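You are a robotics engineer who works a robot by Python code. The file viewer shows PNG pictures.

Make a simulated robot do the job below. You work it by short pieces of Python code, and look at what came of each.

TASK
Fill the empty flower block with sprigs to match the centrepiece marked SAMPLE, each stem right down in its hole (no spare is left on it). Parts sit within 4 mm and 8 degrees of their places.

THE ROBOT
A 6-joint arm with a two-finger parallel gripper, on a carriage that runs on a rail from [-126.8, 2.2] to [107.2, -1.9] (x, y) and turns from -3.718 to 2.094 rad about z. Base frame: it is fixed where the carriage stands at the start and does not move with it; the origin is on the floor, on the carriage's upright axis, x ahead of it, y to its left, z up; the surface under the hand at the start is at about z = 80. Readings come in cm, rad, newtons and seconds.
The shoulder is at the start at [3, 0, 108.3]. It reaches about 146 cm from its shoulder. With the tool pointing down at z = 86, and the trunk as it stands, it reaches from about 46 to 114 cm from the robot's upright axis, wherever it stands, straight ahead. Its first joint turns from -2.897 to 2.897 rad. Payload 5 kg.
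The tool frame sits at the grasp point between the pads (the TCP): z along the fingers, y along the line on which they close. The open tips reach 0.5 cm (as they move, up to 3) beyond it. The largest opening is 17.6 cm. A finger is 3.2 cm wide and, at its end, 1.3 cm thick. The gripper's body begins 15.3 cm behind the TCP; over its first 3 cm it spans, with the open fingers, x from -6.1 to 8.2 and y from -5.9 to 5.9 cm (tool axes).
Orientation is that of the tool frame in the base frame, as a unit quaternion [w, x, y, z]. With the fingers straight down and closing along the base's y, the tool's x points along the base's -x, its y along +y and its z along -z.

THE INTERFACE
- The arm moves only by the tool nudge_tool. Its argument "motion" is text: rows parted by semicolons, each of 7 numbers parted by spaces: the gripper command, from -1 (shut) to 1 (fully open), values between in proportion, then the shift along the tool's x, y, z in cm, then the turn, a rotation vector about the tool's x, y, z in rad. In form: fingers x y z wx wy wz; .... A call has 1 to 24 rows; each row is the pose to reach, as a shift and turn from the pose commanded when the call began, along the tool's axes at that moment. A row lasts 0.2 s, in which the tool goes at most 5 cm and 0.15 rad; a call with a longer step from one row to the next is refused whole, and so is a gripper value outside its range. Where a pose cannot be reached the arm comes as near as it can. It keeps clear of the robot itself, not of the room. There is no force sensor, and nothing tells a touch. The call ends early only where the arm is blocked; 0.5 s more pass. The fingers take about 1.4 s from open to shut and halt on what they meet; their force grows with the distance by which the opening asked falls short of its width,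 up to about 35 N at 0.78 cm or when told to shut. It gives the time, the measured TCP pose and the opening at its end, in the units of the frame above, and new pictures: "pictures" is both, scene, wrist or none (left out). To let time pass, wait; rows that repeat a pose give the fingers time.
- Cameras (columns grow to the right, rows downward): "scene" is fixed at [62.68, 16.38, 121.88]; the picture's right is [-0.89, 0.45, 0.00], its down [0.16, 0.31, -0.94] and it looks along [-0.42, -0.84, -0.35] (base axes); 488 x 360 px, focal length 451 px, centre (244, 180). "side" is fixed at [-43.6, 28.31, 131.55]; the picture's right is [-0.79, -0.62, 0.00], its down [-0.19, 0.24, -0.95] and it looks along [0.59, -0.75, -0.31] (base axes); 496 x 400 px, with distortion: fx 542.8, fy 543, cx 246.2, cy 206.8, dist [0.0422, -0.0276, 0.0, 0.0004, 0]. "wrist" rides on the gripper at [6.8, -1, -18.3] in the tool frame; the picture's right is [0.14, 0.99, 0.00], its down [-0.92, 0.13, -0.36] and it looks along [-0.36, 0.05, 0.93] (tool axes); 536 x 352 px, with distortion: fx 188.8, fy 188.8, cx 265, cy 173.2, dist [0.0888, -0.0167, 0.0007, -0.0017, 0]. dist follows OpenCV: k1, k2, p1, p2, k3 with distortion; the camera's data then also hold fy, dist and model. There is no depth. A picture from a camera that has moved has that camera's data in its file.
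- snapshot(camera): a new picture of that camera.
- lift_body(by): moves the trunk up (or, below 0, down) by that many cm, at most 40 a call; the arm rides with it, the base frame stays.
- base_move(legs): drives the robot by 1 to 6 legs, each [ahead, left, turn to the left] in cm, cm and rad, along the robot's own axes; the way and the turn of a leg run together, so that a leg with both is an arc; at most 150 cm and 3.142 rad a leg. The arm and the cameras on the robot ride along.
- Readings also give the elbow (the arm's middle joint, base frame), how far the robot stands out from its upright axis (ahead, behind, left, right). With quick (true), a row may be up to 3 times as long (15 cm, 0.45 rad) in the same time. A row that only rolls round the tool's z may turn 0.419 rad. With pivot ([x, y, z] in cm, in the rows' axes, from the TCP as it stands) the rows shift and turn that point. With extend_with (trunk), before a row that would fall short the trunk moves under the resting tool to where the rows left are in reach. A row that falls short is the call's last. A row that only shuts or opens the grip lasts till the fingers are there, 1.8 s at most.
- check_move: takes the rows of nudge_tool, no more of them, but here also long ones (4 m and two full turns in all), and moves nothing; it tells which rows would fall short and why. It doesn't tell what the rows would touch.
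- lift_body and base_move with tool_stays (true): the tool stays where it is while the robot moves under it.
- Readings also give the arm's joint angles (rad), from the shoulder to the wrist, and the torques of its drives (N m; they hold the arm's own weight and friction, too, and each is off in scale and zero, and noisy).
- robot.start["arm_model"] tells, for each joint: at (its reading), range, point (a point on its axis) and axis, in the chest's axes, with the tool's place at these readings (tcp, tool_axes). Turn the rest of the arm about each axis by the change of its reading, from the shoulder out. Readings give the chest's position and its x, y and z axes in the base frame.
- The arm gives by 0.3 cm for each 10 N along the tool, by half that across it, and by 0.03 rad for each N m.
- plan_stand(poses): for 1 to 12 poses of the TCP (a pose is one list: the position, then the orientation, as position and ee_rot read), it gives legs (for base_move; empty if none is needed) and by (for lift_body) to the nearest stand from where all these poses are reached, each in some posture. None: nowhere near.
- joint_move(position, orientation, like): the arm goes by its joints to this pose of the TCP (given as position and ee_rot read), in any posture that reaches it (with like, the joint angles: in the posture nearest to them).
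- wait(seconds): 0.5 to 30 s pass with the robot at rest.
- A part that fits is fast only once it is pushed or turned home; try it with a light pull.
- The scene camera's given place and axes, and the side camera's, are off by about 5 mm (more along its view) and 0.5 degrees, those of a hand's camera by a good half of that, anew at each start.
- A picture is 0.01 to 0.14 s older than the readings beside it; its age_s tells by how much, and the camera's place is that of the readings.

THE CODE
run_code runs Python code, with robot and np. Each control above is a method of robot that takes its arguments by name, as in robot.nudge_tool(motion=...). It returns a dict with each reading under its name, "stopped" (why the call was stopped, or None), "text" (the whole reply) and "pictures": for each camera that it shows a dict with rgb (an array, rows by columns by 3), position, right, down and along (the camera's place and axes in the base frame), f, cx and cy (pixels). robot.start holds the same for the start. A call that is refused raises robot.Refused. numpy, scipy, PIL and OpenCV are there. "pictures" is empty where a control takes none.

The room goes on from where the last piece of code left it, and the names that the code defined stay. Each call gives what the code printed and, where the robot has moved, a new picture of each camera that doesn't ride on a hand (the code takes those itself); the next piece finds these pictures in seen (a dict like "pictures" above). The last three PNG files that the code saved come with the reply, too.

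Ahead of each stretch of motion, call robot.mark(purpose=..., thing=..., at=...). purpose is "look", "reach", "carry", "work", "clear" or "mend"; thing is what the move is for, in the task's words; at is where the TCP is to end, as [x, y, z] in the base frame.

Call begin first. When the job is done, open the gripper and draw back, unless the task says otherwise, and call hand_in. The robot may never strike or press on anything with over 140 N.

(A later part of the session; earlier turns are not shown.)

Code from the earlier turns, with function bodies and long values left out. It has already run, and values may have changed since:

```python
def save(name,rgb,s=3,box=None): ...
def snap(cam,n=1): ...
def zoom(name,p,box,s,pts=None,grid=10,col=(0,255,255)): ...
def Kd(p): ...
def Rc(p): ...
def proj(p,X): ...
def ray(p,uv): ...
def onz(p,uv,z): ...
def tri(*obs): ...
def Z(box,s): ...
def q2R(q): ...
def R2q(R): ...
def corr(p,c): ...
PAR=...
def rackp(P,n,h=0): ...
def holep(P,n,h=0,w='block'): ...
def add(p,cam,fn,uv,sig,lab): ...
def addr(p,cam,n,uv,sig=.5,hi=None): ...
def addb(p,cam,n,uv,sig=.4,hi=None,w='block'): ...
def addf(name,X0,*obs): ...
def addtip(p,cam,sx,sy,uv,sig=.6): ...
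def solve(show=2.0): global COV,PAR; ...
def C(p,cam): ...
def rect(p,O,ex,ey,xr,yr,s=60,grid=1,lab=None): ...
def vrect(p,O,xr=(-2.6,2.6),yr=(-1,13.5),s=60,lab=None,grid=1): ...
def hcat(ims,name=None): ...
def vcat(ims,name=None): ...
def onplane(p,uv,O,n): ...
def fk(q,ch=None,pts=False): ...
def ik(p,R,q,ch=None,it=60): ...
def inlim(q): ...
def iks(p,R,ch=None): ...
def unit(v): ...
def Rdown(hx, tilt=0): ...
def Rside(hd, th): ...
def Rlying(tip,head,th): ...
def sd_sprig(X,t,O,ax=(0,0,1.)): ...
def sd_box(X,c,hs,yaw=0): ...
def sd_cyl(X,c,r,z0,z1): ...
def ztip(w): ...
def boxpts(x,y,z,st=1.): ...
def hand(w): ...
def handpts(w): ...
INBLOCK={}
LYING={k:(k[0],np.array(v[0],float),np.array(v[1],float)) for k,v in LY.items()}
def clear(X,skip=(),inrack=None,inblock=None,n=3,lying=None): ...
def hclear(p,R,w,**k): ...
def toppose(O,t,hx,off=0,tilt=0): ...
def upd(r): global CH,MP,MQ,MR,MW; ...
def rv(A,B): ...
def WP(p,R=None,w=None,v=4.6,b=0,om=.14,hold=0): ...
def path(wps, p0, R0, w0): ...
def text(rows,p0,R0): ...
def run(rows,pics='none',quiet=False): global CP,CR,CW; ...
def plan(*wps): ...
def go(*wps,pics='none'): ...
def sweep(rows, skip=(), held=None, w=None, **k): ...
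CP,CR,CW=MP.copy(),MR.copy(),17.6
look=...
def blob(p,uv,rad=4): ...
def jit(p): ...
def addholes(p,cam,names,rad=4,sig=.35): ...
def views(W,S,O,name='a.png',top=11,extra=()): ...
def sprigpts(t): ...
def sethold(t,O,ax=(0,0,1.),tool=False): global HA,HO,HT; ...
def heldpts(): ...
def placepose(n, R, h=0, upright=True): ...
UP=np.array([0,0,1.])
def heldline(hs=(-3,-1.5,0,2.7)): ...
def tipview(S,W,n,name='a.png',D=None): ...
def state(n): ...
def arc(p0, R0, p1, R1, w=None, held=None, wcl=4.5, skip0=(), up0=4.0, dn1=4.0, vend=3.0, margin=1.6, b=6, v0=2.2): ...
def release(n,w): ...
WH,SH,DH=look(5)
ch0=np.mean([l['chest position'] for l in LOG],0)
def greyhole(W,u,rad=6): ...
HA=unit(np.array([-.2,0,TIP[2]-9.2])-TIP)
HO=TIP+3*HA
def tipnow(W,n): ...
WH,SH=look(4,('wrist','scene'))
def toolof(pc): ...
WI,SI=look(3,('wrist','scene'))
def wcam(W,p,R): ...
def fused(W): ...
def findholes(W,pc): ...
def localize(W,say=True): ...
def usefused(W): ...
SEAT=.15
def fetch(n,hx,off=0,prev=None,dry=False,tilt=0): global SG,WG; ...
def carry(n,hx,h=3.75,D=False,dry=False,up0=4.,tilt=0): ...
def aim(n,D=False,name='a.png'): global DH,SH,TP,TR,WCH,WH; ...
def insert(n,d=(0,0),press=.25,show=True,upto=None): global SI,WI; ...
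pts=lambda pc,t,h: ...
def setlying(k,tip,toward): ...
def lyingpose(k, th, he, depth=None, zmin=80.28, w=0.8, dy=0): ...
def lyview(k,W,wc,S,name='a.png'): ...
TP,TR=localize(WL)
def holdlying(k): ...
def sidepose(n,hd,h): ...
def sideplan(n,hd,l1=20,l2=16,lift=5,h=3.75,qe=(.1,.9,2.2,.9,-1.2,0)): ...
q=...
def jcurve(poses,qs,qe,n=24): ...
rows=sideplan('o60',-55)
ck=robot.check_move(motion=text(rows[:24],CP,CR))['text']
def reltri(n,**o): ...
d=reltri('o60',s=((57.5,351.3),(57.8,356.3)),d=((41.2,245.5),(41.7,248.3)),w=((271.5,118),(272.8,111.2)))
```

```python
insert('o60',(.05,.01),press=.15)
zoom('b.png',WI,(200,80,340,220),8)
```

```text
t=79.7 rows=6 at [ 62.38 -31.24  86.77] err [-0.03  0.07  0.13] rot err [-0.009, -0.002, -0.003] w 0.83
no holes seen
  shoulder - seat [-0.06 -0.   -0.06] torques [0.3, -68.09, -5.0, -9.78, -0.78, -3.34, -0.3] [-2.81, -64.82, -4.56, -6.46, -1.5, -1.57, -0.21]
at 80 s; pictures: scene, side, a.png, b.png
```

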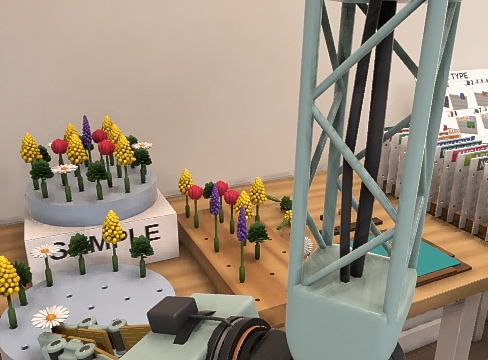

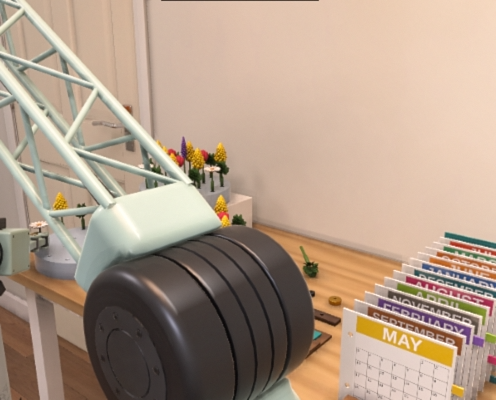

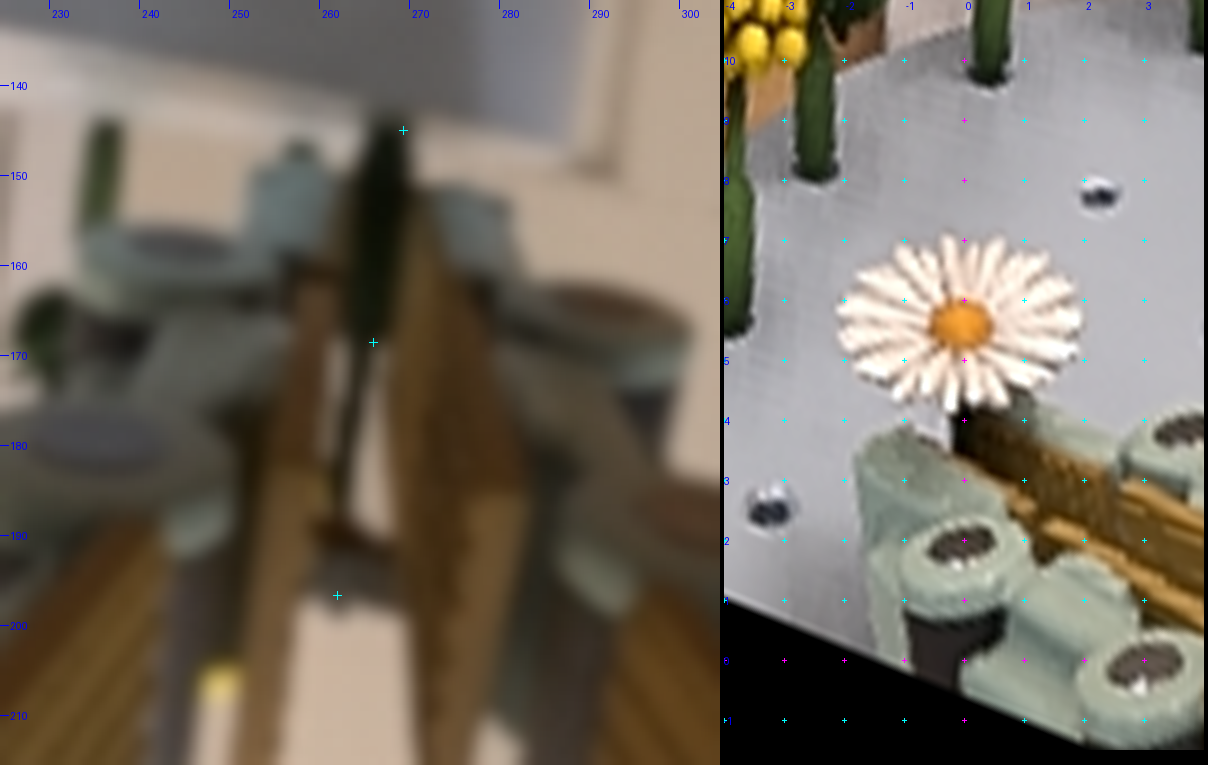

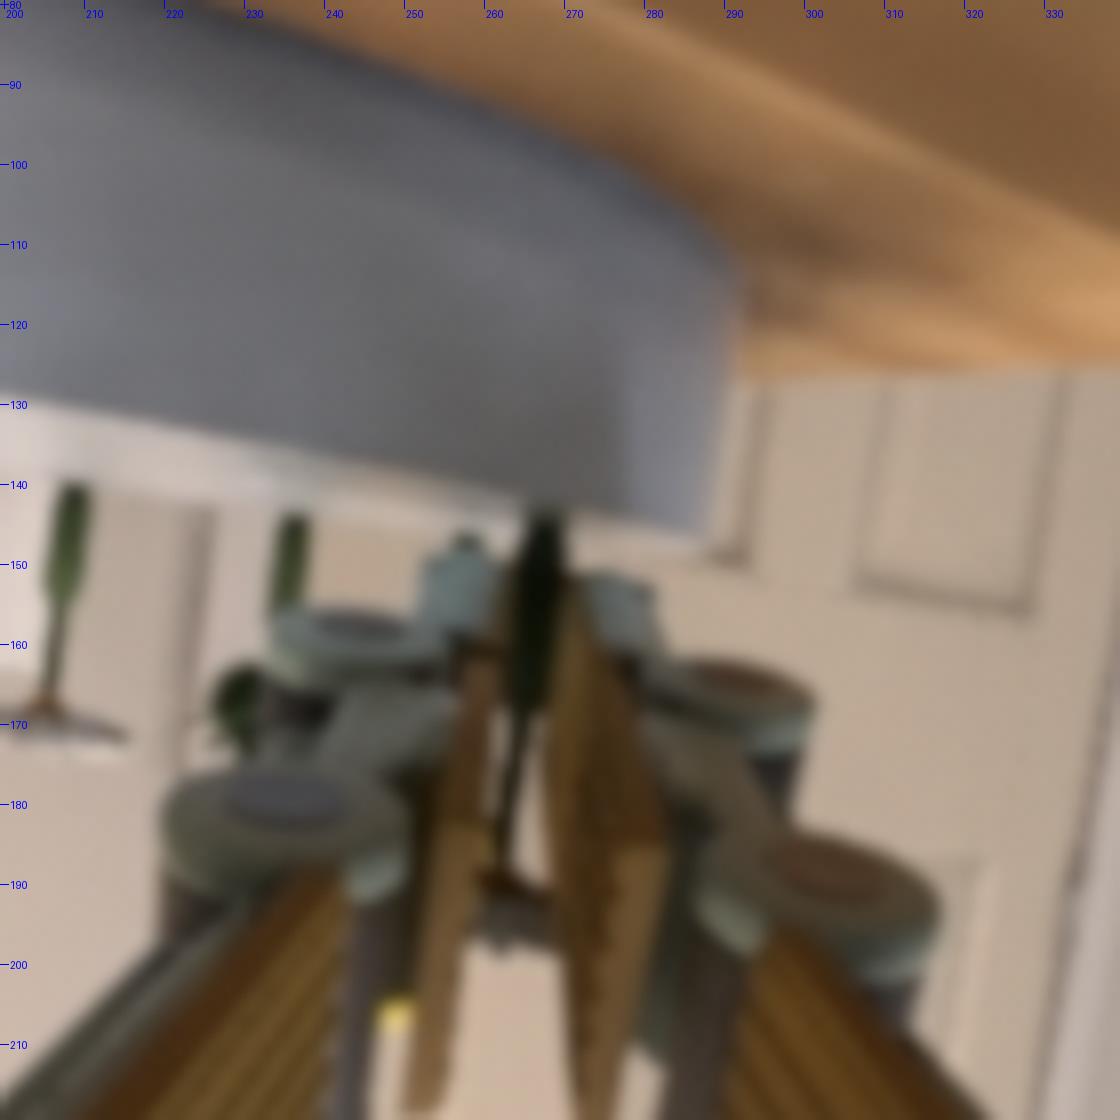

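```python
pgY,RgY=lyingpose('Y',12,3.95,depth=1.35,dy=.1)
print(hclear(pgY,RgY,1.9,n=6))
def toLying(pg,Rg,qe,back=4.5,l1=18,l2=22,hov=3.2,w=1.9,skip=(),out=0):
    a=CP-back*CR[:,2]; ph=pg-hov*Rg[:,2]; b=ph-3*Rg[:,2]
    cv=jcurve([(a,CR),(a-out*CR[:,2]+l1*UP,CR),(b-l2*Rg[:,2],Rg),(b,Rg)],MQ,qe)
    wps=[WP(p,R,w if i>2 else None,v=2.2 if i==0 else 4.6,b=1 if i==0 else 0) for i,(p,R) in enumerate(cv)]+[WP(ph,Rg,v=2)]
    rows=plan(*wps); sweep(rows,w=max(w,CW),skip=skip,n=5); print(np.array([r[0] for r in rows]).T.round(1)); return rows
INBLOCK['o60']='D'
cw=CW;CW=1.9
rows=toLying(pgY,RgY,(1.26,.73,1.98,.72,.81,.56),out=4); CW=cw
print(robot.check_move(motion=text(rows[:24],CP,CR))['text'])
```

```text
Y tilt from vertical 22 heading 41 corners (h, beyond axis, z): [(np.float64(3.67), np.float64(1.32), np.float64(80.89)), (np.float64(0.54), np.float64(0.66), np.float64(82.08))]
[('Y', 0.45), ('table', 0.84), ('D1', 0.92), ('rack', 2.67), ('nut1', 3.95), ('bar', 4.14)]
q from [ 0.03  0.92  2.23  0.93 -1.29  0.  ] to [1.23 0.62 1.97 0.52 0.77 0.78]
22 rows; clear [('o60', 0.37), ('block', 0.87), ('Y', 0.9), ('rack', 3.75), ('table', 3.82)] joint margin 0.18 step 0.14 q end [1.21 0.65 1.99 0.55 0.72 0.75]
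[[ 61.5  60.3  59.4  57.3  54.4  51.5  48.6  45.7  42.7  39.7  36.7  33.7  30.7  27.8  24.9  22.1  19.4  16.9  15.4  15.7  16.2  16.7]
 [-30.  -28.3 -27.6 -28.3 -29.9 -31.7 -33.6 -35.6 -37.7 -39.9 -42.1 -44.3 -46.5 -48.7 -50.9 -53.  -55.  -56.9 -58.  -57.6 -57.2 -56.8]
 [ 87.1  87.7  90.2  94.   96.9  99.  100.5 101.6 102.5 103.1 103.6 103.8 103.7 103.5 102.9 102.  100.6  98.3  94.3  90.5  88.6  87.1]]
every row is in reach
at 80 s; pictures: scene, side
```

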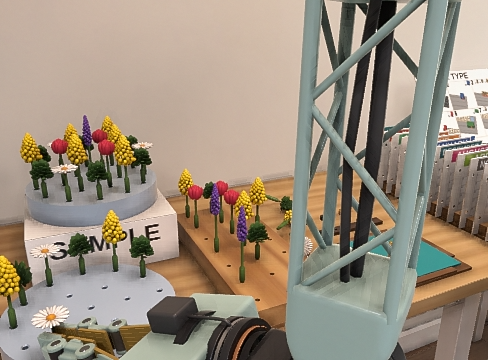

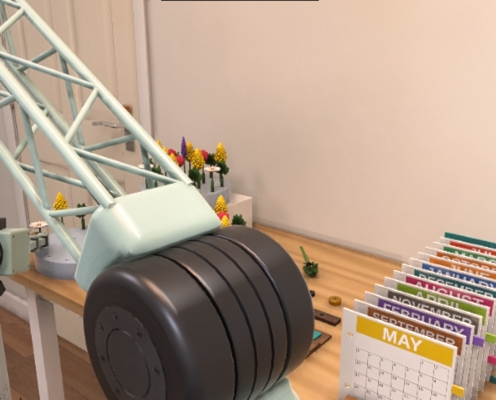

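```python
release('o60',1.9)
robot.mark(purpose='reach',thing='yellow sprig lying on the table',at=pgY.tolist())
run(rows); print(MQ)
WL,SL=look(5,('wrist','scene')); TP,TR=fused(WL); wc=wcam(WL,TP,TR)
lyview('Y',WL,wc,SL); vrect(C(SL,'scene'),holep(PAR,'o60',SEAT),(-3,3),(-1.5,8)).save('b.png')
```

```text
t=80.4 rows=1 at [ 62.35 -31.13  86.6 ] err [-0.06  0.18 -0.04] rot err [0.002, 0.001, -0.004] w 1.87
t=85.2 rows=22 at [ 16.72 -56.63  86.97] err [ 0.06  0.16 -0.16] rot err [0.004, -0.002, 0.002] w 1.87
[1.22 0.65 1.99 0.56 0.72 0.74]
at 85 s; pictures: scene, side, a.png, b.png
```

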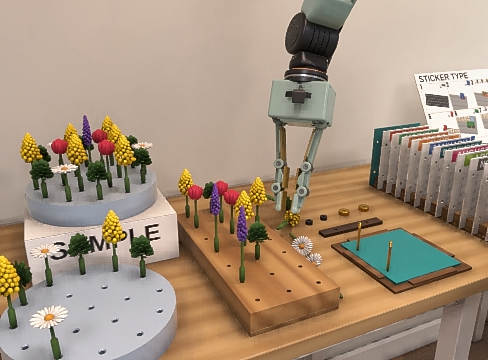

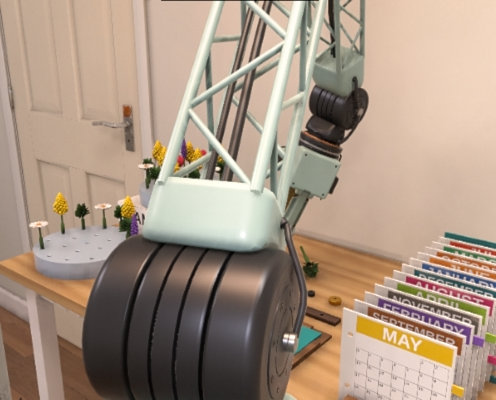

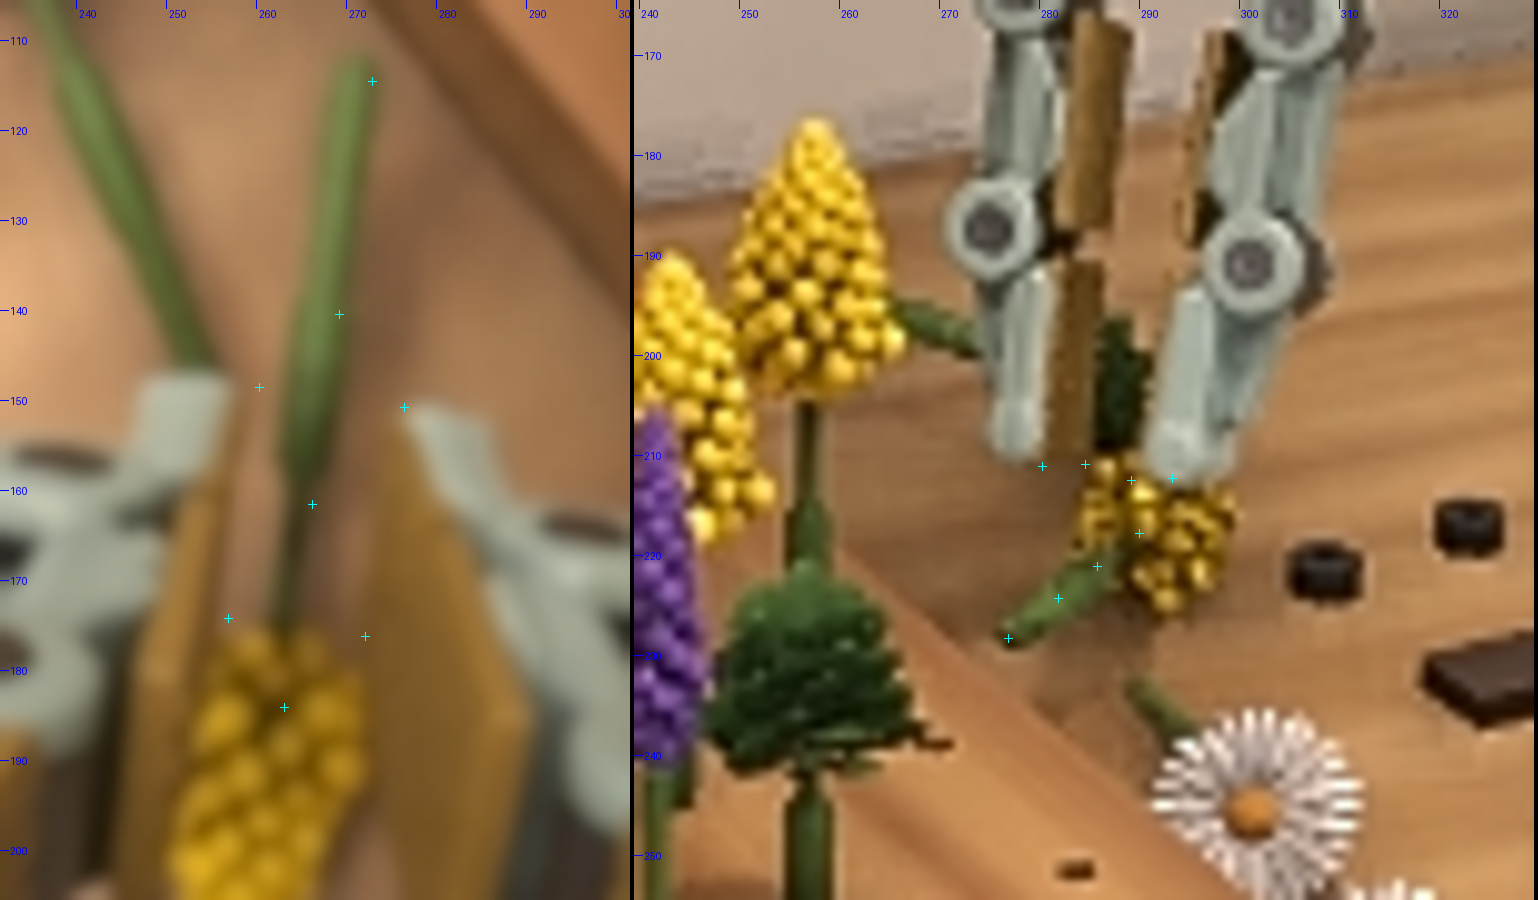

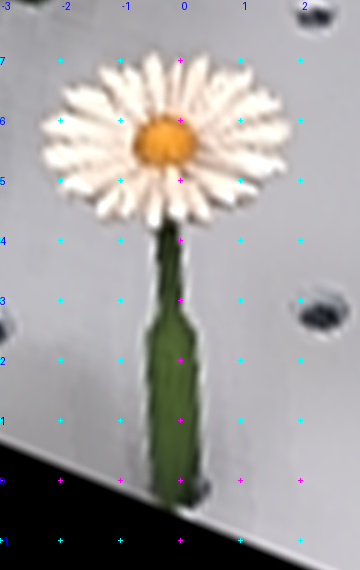

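```python
def shiftlying(k,d):
    t,a,b=LYING[k]; LYING[k]=(t,a+d,b+d)
u_=unit(LYING['Y'][1]-LYING['Y'][2]); shiftlying('Y',.27*u_-.15*RgY[:,1])
pgY,RgY=lyingpose('Y',12,3.95,depth=1.35,dy=.1); print(hclear(pgY,RgY,1.9,n=4))
go(WP(pgY-1.6*RgY[:,2],v=1.5),WP(pgY,v=.8,hold=1),WP(pgY,w=0,hold=1))
WL,SL=look(5,('wrist','scene')); TP,TR=fused(WL); wc=wcam(WL,TP,TR)
lyview('Y',WL,wc,SL)
```

```text
Y tilt from vertical 22 heading 41 corners (h, beyond axis, z): [(np.float64(3.67), np.float64(1.32), np.float64(80.94)), (np.float64(0.54), np.float64(0.66), np.float64(82.13))]
[('Y', 0.45), ('D1', 0.88), ('table', 0.89), ('rack', 2.57)]
t=87.1 rows=5 at [ 17.54 -55.62  84.  ] err [-0.11  0.1  -0.21] rot err [0.004, -0.001, 0.0] w 0.83
at 87 s; pictures: scene, side, a.png
```

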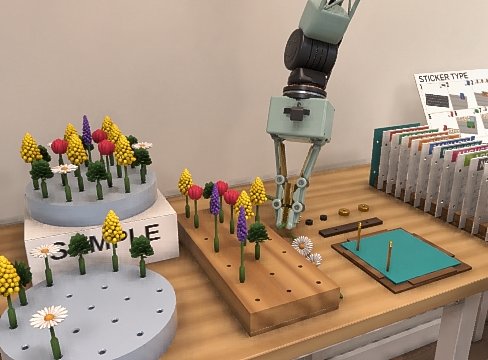

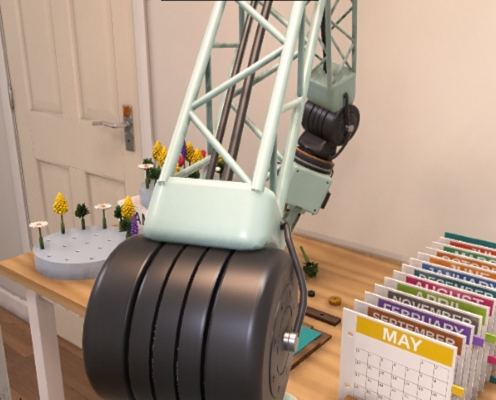

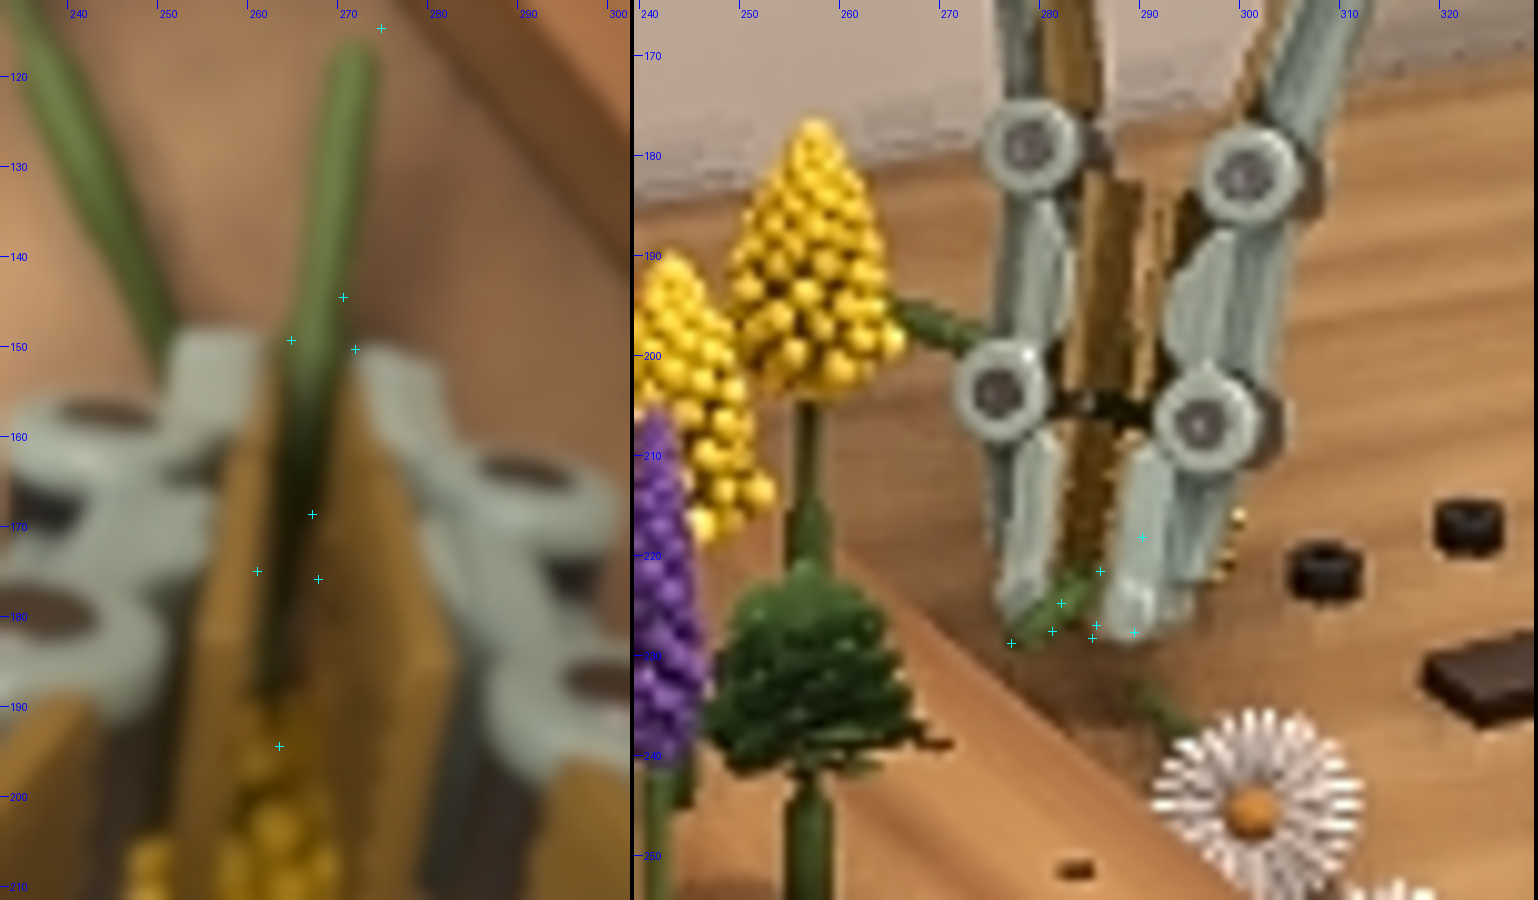

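```python
holdlying('Y'); HO=HO+.12*HA; HO[1]=-.2
rows=sideplan('o120',-55,l1=24,l2=20)
ck=robot.check_move(motion=text(rows[:24],CP,CR))['text'];print(ck,np.array([r[0] for r in rows]).T.round(1))
```

```text
held [ 2.4  -0.13  2.12] [-0.98  0.   -0.21] theta 12.2
q from [1.22 0.63 1.98 0.53 0.75 0.77] to [ 0.1   0.86  2.4   0.85 -1.43  0.08]
22 rows; clear [('held-block', 0.75), ('held-C2', 2.94), ('held-G', 3.14), ('C2', 3.23), ('held-nut1', 3.42)] joint margin 0.12 step 0.16 q end [ 0.1   0.91  2.38  0.84 -1.46  0.12]
at the seat [('block', 0.65), ('table', 4.26), ('o60', 5.12), ('rack', 7.06)]
every row is in reach [[ 17.1  16.5  16.4  17.8  20.   22.3  24.6  26.9  29.2  31.5  33.9  36.2  38.6  40.9  43.1  45.3  47.5  49.6  51.6  52.7  52.8  52.8  52.8  52.8]
 [-56.2 -56.7 -56.8 -55.9 -54.3 -52.7 -51.1 -49.5 -47.9 -46.3 -44.7 -43.  -41.4 -39.8 -38.2 -36.7 -35.2 -33.7 -32.3 -31.5 -31.4 -31.4 -31.4 -31.4]
 [ 85.9  88.1  91.   95.1  98.2 100.2 101.6 102.7 103.5 104.1 104.5 104.6 104.6 104.4 103.9 103.2 102.2 100.6  98.   94.3  92.2  91.4  90.8  90.2]]
at 87 s; pictures: scene, side
```

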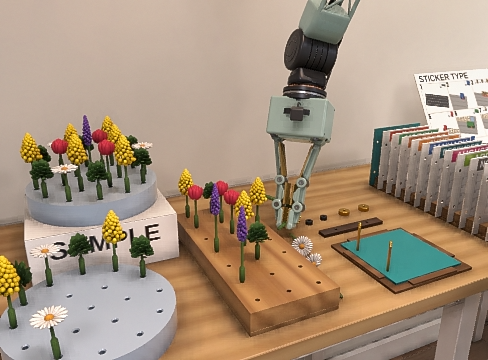

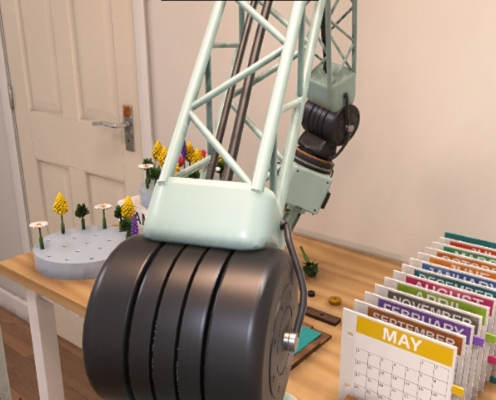

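```python
robot.mark(purpose='carry',thing='yellow sprig',at=sidepose('o120',-55,0)[0].tolist())
run(rows); print(MQ)
_loc=localize
def aimside(n):
    global localize
    localize=lambda W,say=True: fused(W)
    try: aim(n,True)
    finally: localize=_loc
aimside('o120')
```

```text
t=92.4 rows=24 at [ 52.7  -31.16  90.08] err [-0.14  0.28 -0.15] rot err [-0.001, -0.003, -0.004] w 0.83
[ 0.1   0.92  2.38  0.85 -1.46  0.12]
  tip px [141.  328.9] hole px [139.5 333.1]
  tip px [271.7 116.9] hole px [272.7 110. ]
  tip px [ 66.  256.5] hole px [ 66.8 259.1]
  tip - hole [-0.2   0.24  0.65]  by command [0.   0.   0.75]
at 92 s; pictures: scene, side, a.png
```

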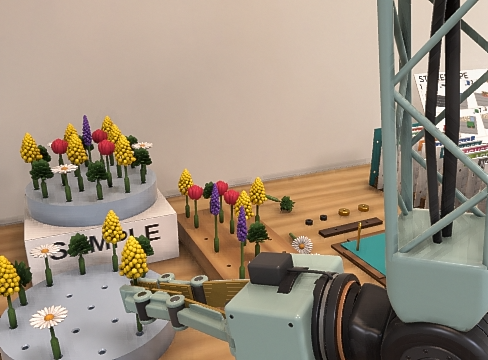

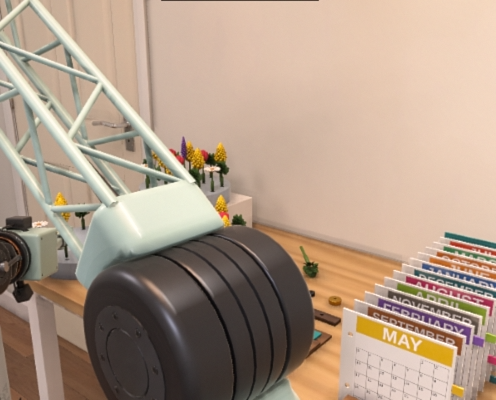

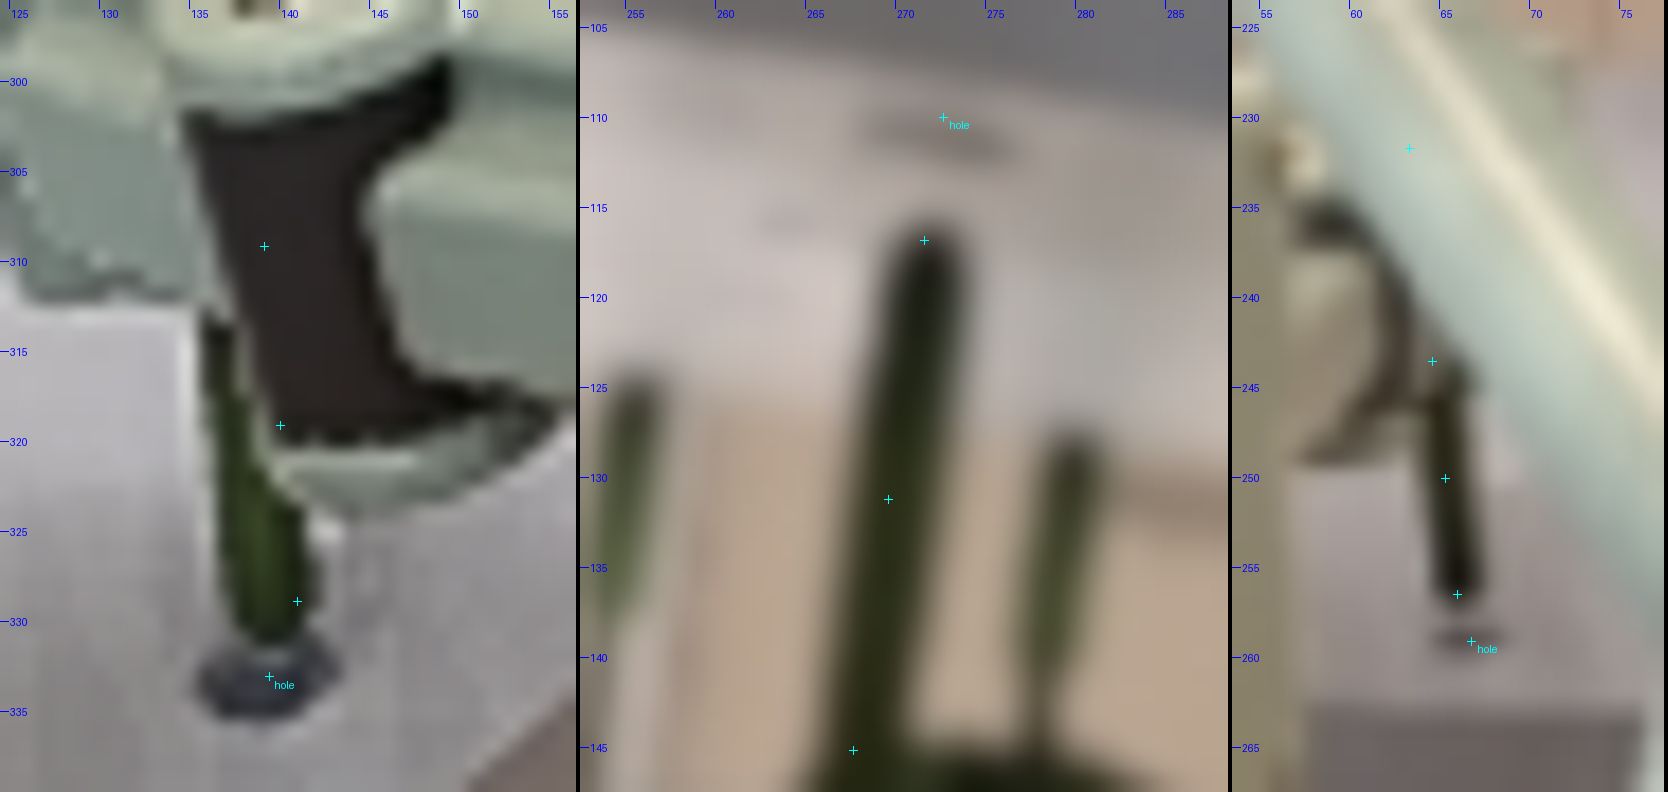

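```python
d=reltri('o120',s=((139.5,329.1),(139.4,333.2)),d=((66.0,256.2),(66.5,259.0)),w=((272,117.3),(272.6,111.2)))
print(fused(WH)[0]-CP, fused(WH)[1].T@(holep(PAR,'o120',SEAT)+d-fused(WH)[0]),HO-3*HA)
```

```text
tip - hole [-0.04  0.07  0.57] [[-0.1, 0.1], [0.0, 0.1], [-0.1, 0.3]]
[-0.21  0.24 -0.1 ] [ 5.25 -0.16  2.97] [ 5.21 -0.2   2.72]
at 92 s; pictures: none, as the robot has not moved
```

```python
tp_,tR_=fused(WH); HO=tR_.T@(holep(PAR,'o120',SEAT)+d-tp_)+3*HA
insert('o120',(0,-.02),press=.15)
```

```text
t=93.9 rows=6 at [ 52.81 -31.38  86.6 ] err [-0.03  0.08  0.19] rot err [-0.003, -0.006, -0.005] w 0.83
no holes seen
  shoulder - seat [ 0.04 -0.11  0.08] torques [1.15, -64.22, -4.05, -3.53, -0.34, -3.38, -0.35] [0.06, -62.56, -5.2, -2.4, -1.01, -1.4, -0.29]
at 94 s; pictures: scene, side, a.png
```

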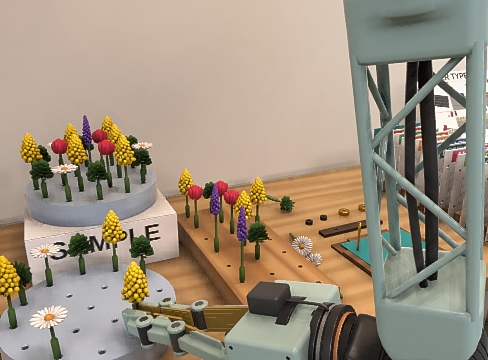

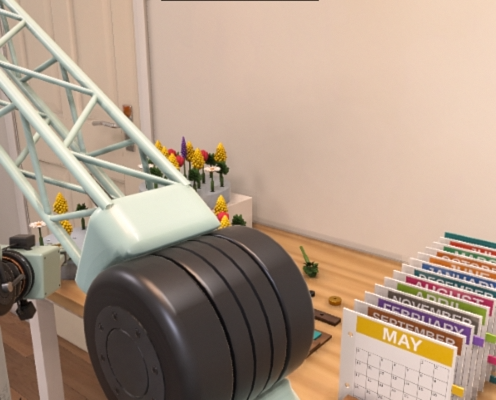

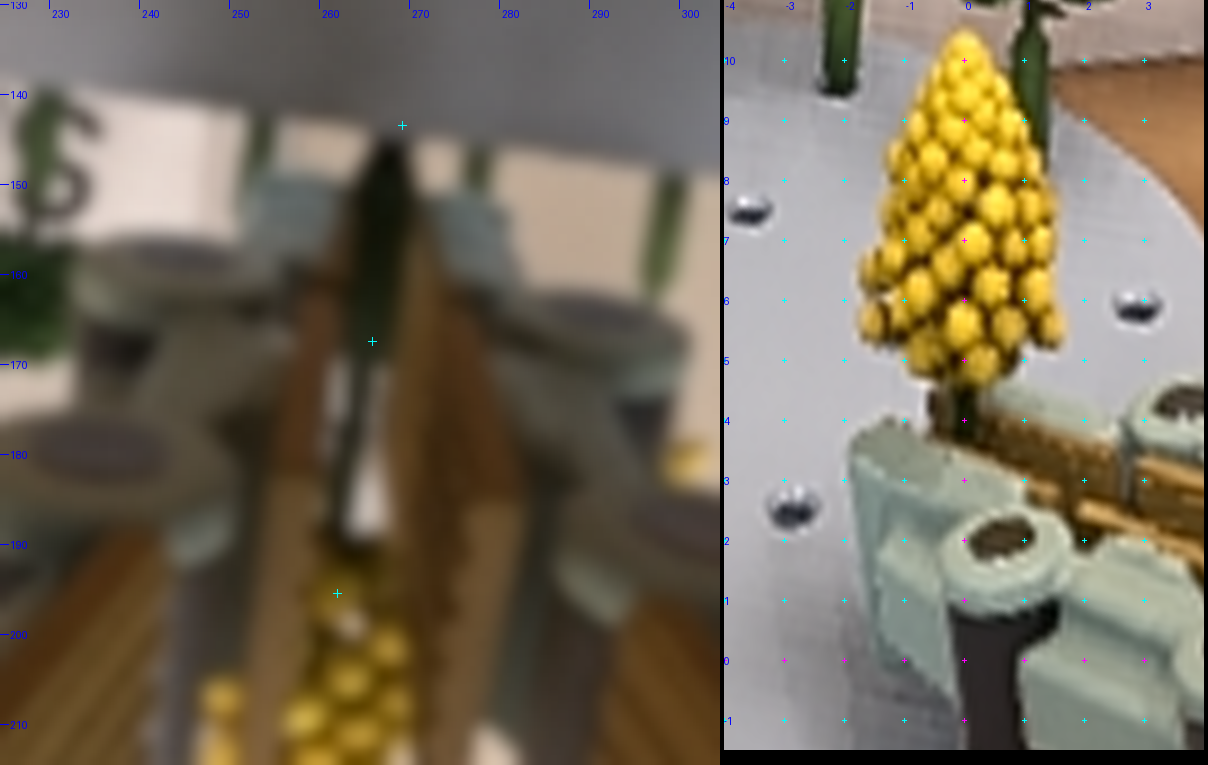

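```python
INBLOCK['o120']='Y'
pgD,RgD=lyingpose('D1',16,4.05,dy=.1,zmin=80.3)
print(hclear(pgD,RgD,1.9,n=6)); print([(q.round(2).tolist(),round(inlim(q),2)) for q in iks(pgD,RgD)])
cw=CW;CW=1.9
rows=toLying(pgD,RgD,(.86,.59,2.26,-.3,.3,-1.9),out=4,l1=20,l2=24); CW=cw
print(robot.check_move(motion=text(rows[:24],CP,CR))['text'])
q=MQ.copy()
for p,R,w in rows: q,_=ik(p,R,q); print(q)
```

```text
D1 tilt from vertical 4 heading -108 corners (h, beyond axis, z): [(np.float64(3.69), np.float64(1.27), np.float64(80.32)), (np.float64(0.61), np.float64(0.39), np.float64(80.56))]
[('table', 0.27), ('D1', 0.45), ('rack', 0.68), ('C2', 2.22), ('pad', 3.84), ('bar', 4.23)]
[([0.91, 0.6, 2.22, -0.22, 0.29, -1.96], 0.35), ([0.91, 0.6, 2.22, 2.92, -0.29, 1.18], -0.06)]
q from [ 0.03  0.98  2.43  0.9  -1.52  0.21] to [ 0.9   0.5   2.2  -0.16  0.41 -2.02]
25 rows; clear [('o120', 0.36), ('block', 0.76), ('D1', 0.83), ('rack', 1.9), ('C2', 2.26)] joint margin 0.00 step 0.16 q end [ 0.9   0.54  2.21 -0.19  0.35 -1.99]
[[ 51.9  50.7  49.9  48.6  46.6  44.5  42.5  40.5  38.6  36.8  35.1  33.4  31.9  30.3  28.9  27.5  26.1  24.8  23.5  22.2  20.9  19.7  19.3  19.2  19.2]
 [-30.1 -28.4 -27.6 -27.7 -28.5 -29.5 -30.7 -32.  -33.2 -34.5 -35.7 -36.9 -38.1 -39.2 -40.3 -41.4 -42.5 -43.5 -44.6 -45.7 -46.8 -48.  -48.5 -48.7 -48.8]
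 [ 86.8  87.2  89.6  93.8  97.4  99.9 101.7 103.  104.  104.6 105.  105.3 105.3 105.2 104.9 104.4 103.7 102.8 101.6 100.   97.6  93.8  90.1  88.1  86.5]]
would fall short: row 7 (row 7: joint 3 at its end (1 is at the shoulder); short by 2.0 cm and 0.087 rad; another posture of the arm reaches the last pose; with extend_with the robot looks for a place from which the rows are in reach)
[ 0.07  0.98  2.39  0.86 -1.5   0.18]
[ 0.04  0.98  2.42  0.89 -1.51  0.2 ]
[ 0.03  0.92  2.44  0.91 -1.48  0.17]
[ 0.04  0.8   2.49  0.9  -1.37  0.05]
[ 0.08  0.66  2.53  0.85 -1.22 -0.12]
[ 0.15  0.53  2.55  0.79 -1.05 -0.28]
[ 0.22  0.43  2.57  0.73 -0.9  -0.43]
[ 0.3   0.35  2.56  0.66 -0.75 -0.58]
[ 0.38  0.29  2.56  0.6  -0.61 -0.72]
[ 0.45  0.25  2.54  0.53 -0.48 -0.85]
[ 0.52  0.21  2.52  0.47 -0.36 -0.97]
[ 0.58  0.19  2.49  0.41 -0.24 -1.09]
[ 0.64  0.18  2.46  0.35 -0.14 -1.2 ]
[ 0.69  0.18  2.43  0.29 -0.03 -1.3 ]
[ 0.73  0.18  2.4   0.25  0.06 -1.41]
[ 0.77  0.19  2.36  0.19  0.15 -1.51]
[ 0.8   0.21  2.33  0.14  0.23 -1.6 ]
[ 0.82  0.24  2.29  0.09  0.3  -1.69]
[ 0.84  0.27  2.26  0.03  0.37 -1.78]
[ 0.86  0.31  2.23 -0.02  0.43 -1.86]
[ 0.88  0.36  2.2  -0.08  0.47 -1.94]
[ 0.89  0.43  2.19 -0.13  0.47 -2.  ]
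[ 0.9   0.49  2.2  -0.16  0.42 -2.02]
[ 0.9   0.52  2.2  -0.17  0.38 -2.  ]
[ 0.9   0.54  2.21 -0.19  0.35 -1.99]
at 94 s; pictures: scene, side
```

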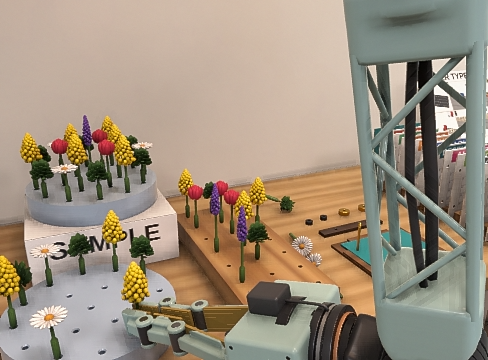

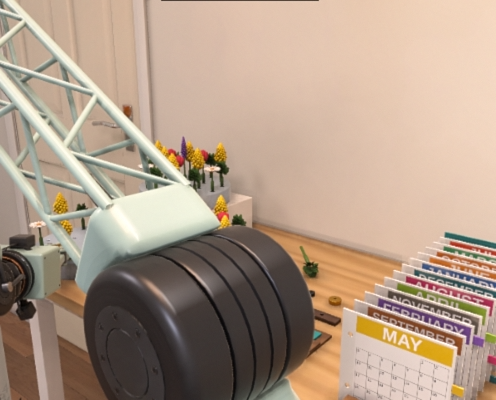

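```python
MIX=[0.]
def jcurve(poses,qs,qe,n=24):
    a,e1=ik(*poses[0],qs);b,e2=ik(*poses[1],a);d,e3=ik(*poses[3],qe);c,e4=ik(*poses[2],d); assert max(e1,e2,e3,e4)<1e-3
    print('q from',a,'to',d); out=[]
    for t in np.linspace(0,1,n+1):
        B=[(1-t)**3,3*t*(1-t)**2,3*t*t*(1-t),t**3]; q=sum(k*x for k,x in zip(B,(a,b,c,d))); p=sum(k*x[0] for k,x in zip(B,poses)); qj=q.copy()
        for it in range(8):
            P,R,J,A=fk(q,pts=True); q[:3]+=np.linalg.solve(np.cross(A,P-J).T[:,:3],p-P)
        out.append(fk(q+MIX[0]*(qj-q)))
    return out
def WP(p,R=None,w=None,v=4.6,b=0,om=.147,hold=0): return dict(p=np.array(p,float),R=R,w=w,v=v,b=b,om=om,hold=hold)
MIX[0]=.45
cw=CW;CW=1.9
rows=toLying(pgD,RgD,(.86,.59,2.26,-.3,.3,-1.9),out=1,l1=21,l2=24); CW=cw
print(robot.check_move(motion=text(rows[:24],CP,CR))['text'])
```

```text
q from [ 0.03  0.98  2.43  0.9  -1.52  0.21] to [ 0.9   0.5   2.2  -0.16  0.41 -2.02]
24 rows; clear [('o120', 0.36), ('block', 0.76), ('D1', 0.83), ('rack', 1.9), ('C2', 2.26)] joint margin 0.10 step 0.19 q end [ 0.9   0.54  2.21 -0.19  0.35 -1.99]
[[ 51.9  50.7  50.4  50.1  49.6  48.9  48.1  47.1  45.9  44.5  43.   41.2  39.3  37.3  35.2  32.9  30.5  28.   25.4  22.7  20.3  19.4  19.2  19.2]
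 [-30.1 -28.4 -27.9 -28.8 -30.  -31.2 -32.4 -33.6 -34.8 -35.9 -37.1 -38.2 -39.4 -40.5 -41.6 -42.8 -43.9 -45.  -46.1 -47.3 -48.3 -48.6 -48.7 -48.8]
 [ 86.8  87.2  89.8  94.   96.6  98.2  99.5 100.4 101.2 101.8 102.2 102.5 102.6 102.5 102.3 101.9 101.3 100.5  99.2  97.1  93.7  90.1  88.1  86.5]]
every row is in reach
at 94 s; pictures: scene, side
```

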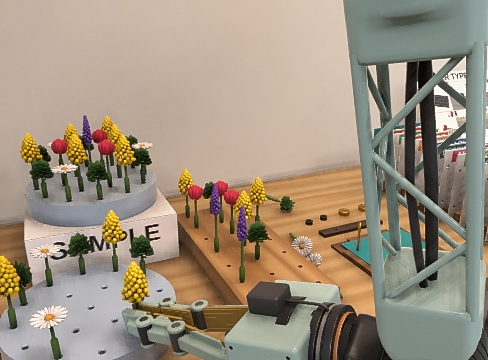

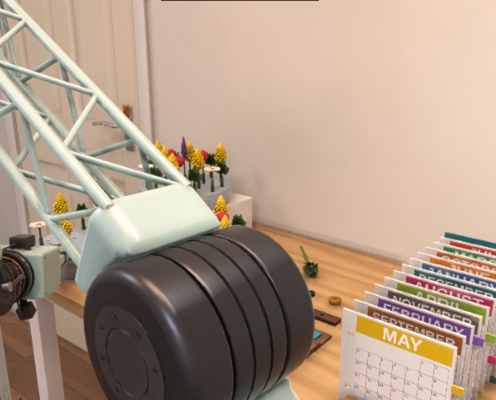

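```python
def rowclear(rows,w,held=None,**k):
    out=[]
    for p,R,_ in rows:
        X=handpts(w) if held is None else np.vstack([handpts(w),held]); out.append(clear(X@R.T+p,n=1,**k)[0])
    print(out); return out
rc=rowclear(rows,1.9)
assert min(v for k,v in rc[2:-2])>1.0
release('o120',1.9)
robot.mark(purpose='reach',thing='daisy sprig lying on the table',at=pgD.tolist())
run(rows); print(MQ)
WL,SL=look(5,('wrist','scene')); TP,TR=fused(WL); wc=wcam(WL,TP,TR)
lyview('D1',WL,wc,SL); vrect(C(SL,'scene'),holep(PAR,'o120',SEAT),(-3,3),(-1.5,11)).save('b.png')
```

```text
[('o120', 0.44), ('o120', 0.96), ('o120', 1.14), ('o120', 1.51), ('o120', 1.95), ('o120', 2.45), ('o120', 3.62), ('o120', 5.12), ('o120', 6.65), ('block', 14.51), ('A5', 6.67), ('A5', 4.77), ('A5', 3.29), ('A5', 3.21), ('A5', 3.29), ('A5', 4.55), ('B3', 4.8), ('B3', 4.14), ('B3', 3.66), ('C2', 3.0), ('C2', 2.95), ('C2', 2.4), ('D1', 1.44), ('D1', 0.83)]
t=94.6 rows=1 at [ 52.77 -31.44  86.31] err [-0.07  0.02 -0.1 ] rot err [-0.002, -0.0, -0.004] w 1.92
t=100.1 rows=24 at [ 19.14 -48.93  86.64] err [-0.06 -0.12  0.14] rot err [0.001, -0.002, 0.003] w 1.92
[ 0.91  0.55  2.21 -0.18  0.35 -2.  ]
at 100 s; pictures: scene, side, a.png, b.png
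```

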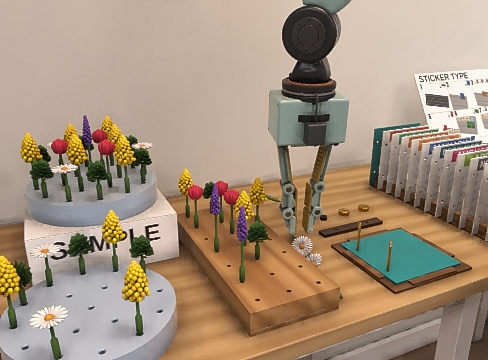

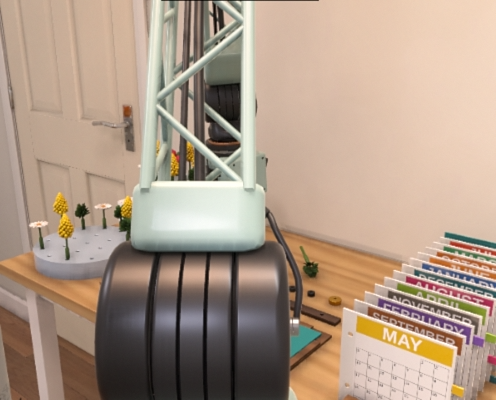

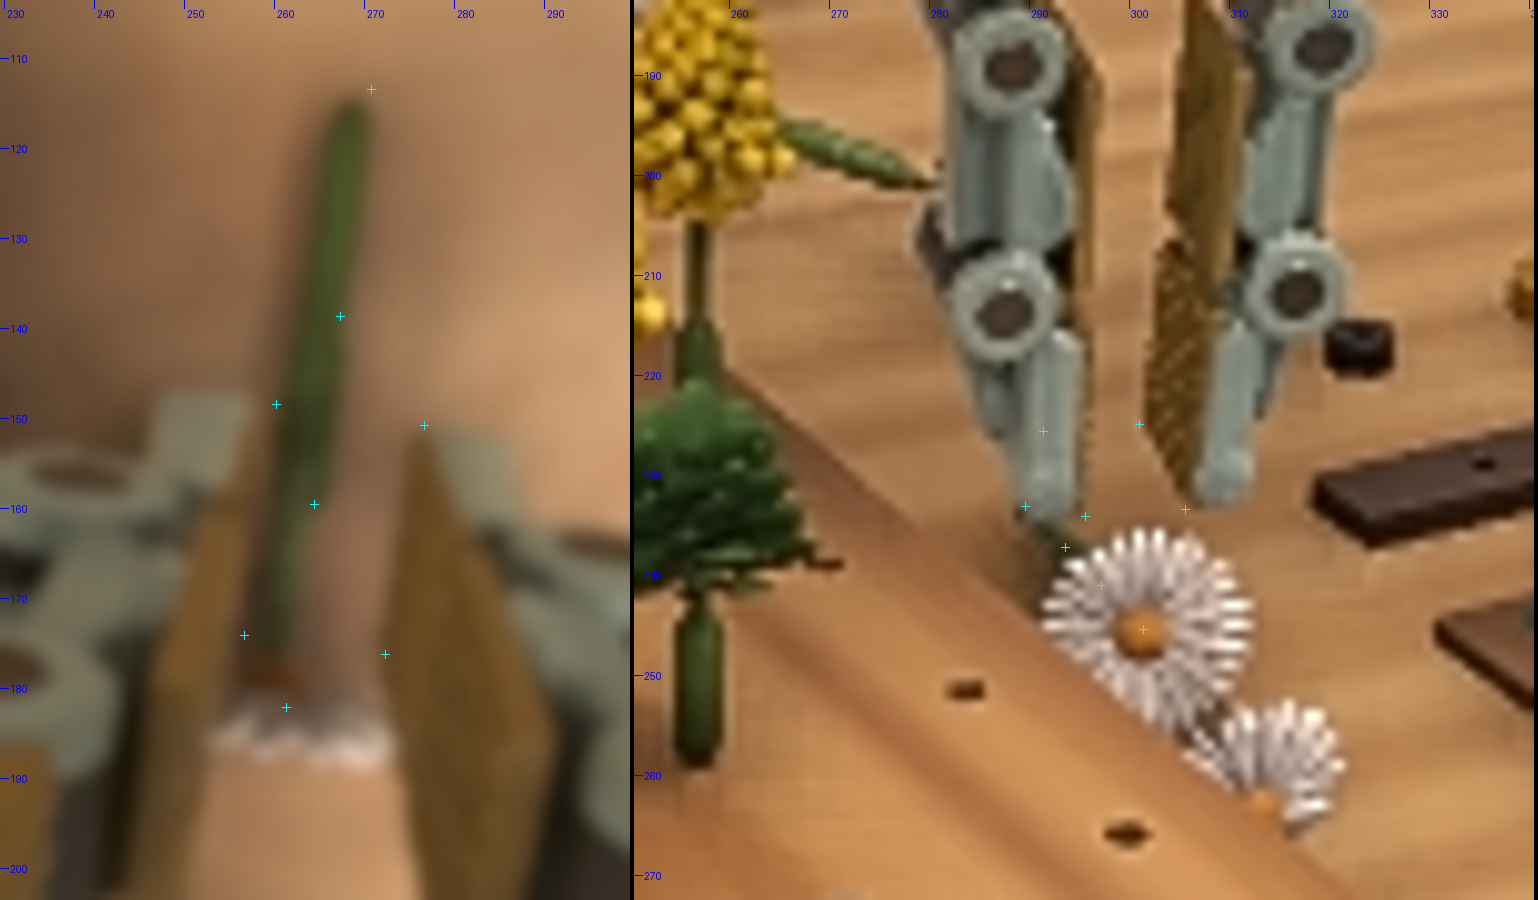

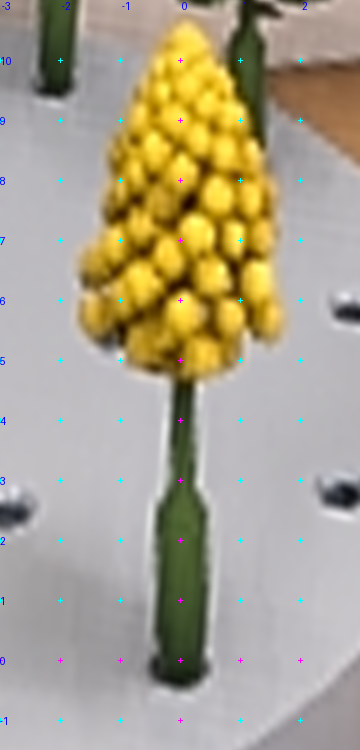

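```python
shiftlying('D1',-.15*RgD[:,1]-.05*RgD[:,0])
pgD,RgD=lyingpose('D1',16,4.05,dy=-.02,zmin=80.3); print(hclear(pgD,RgD,1.9,n=4))
go(WP(pgD-1.6*RgD[:,2],v=1.2),WP(pgD,v=.7,hold=1),WP(pgD,w=0,hold=1))
WL,SL=look(5,('wrist','scene')); TP,TR=fused(WL); wc=wcam(WL,TP,TR)
lyview('D1',WL,wc,SL)
```

```text
D1 tilt from vertical 4 heading -108 corners (h, beyond axis, z): [(np.float64(3.69), np.float64(1.27), np.float64(80.31)), (np.float64(0.61), np.float64(0.39), np.float64(80.56))]
[('table', 0.26), ('rack', 0.41), ('D1', 0.53), ('C2', 1.96)]
t=102.0 rows=5 at [ 19.47 -48.94  83.26] err [ 0.08  0.14 -0.05] rot err [0.003, 0.002, 0.001] w 0.84
at 102 s; pictures: scene, side, a.png
```

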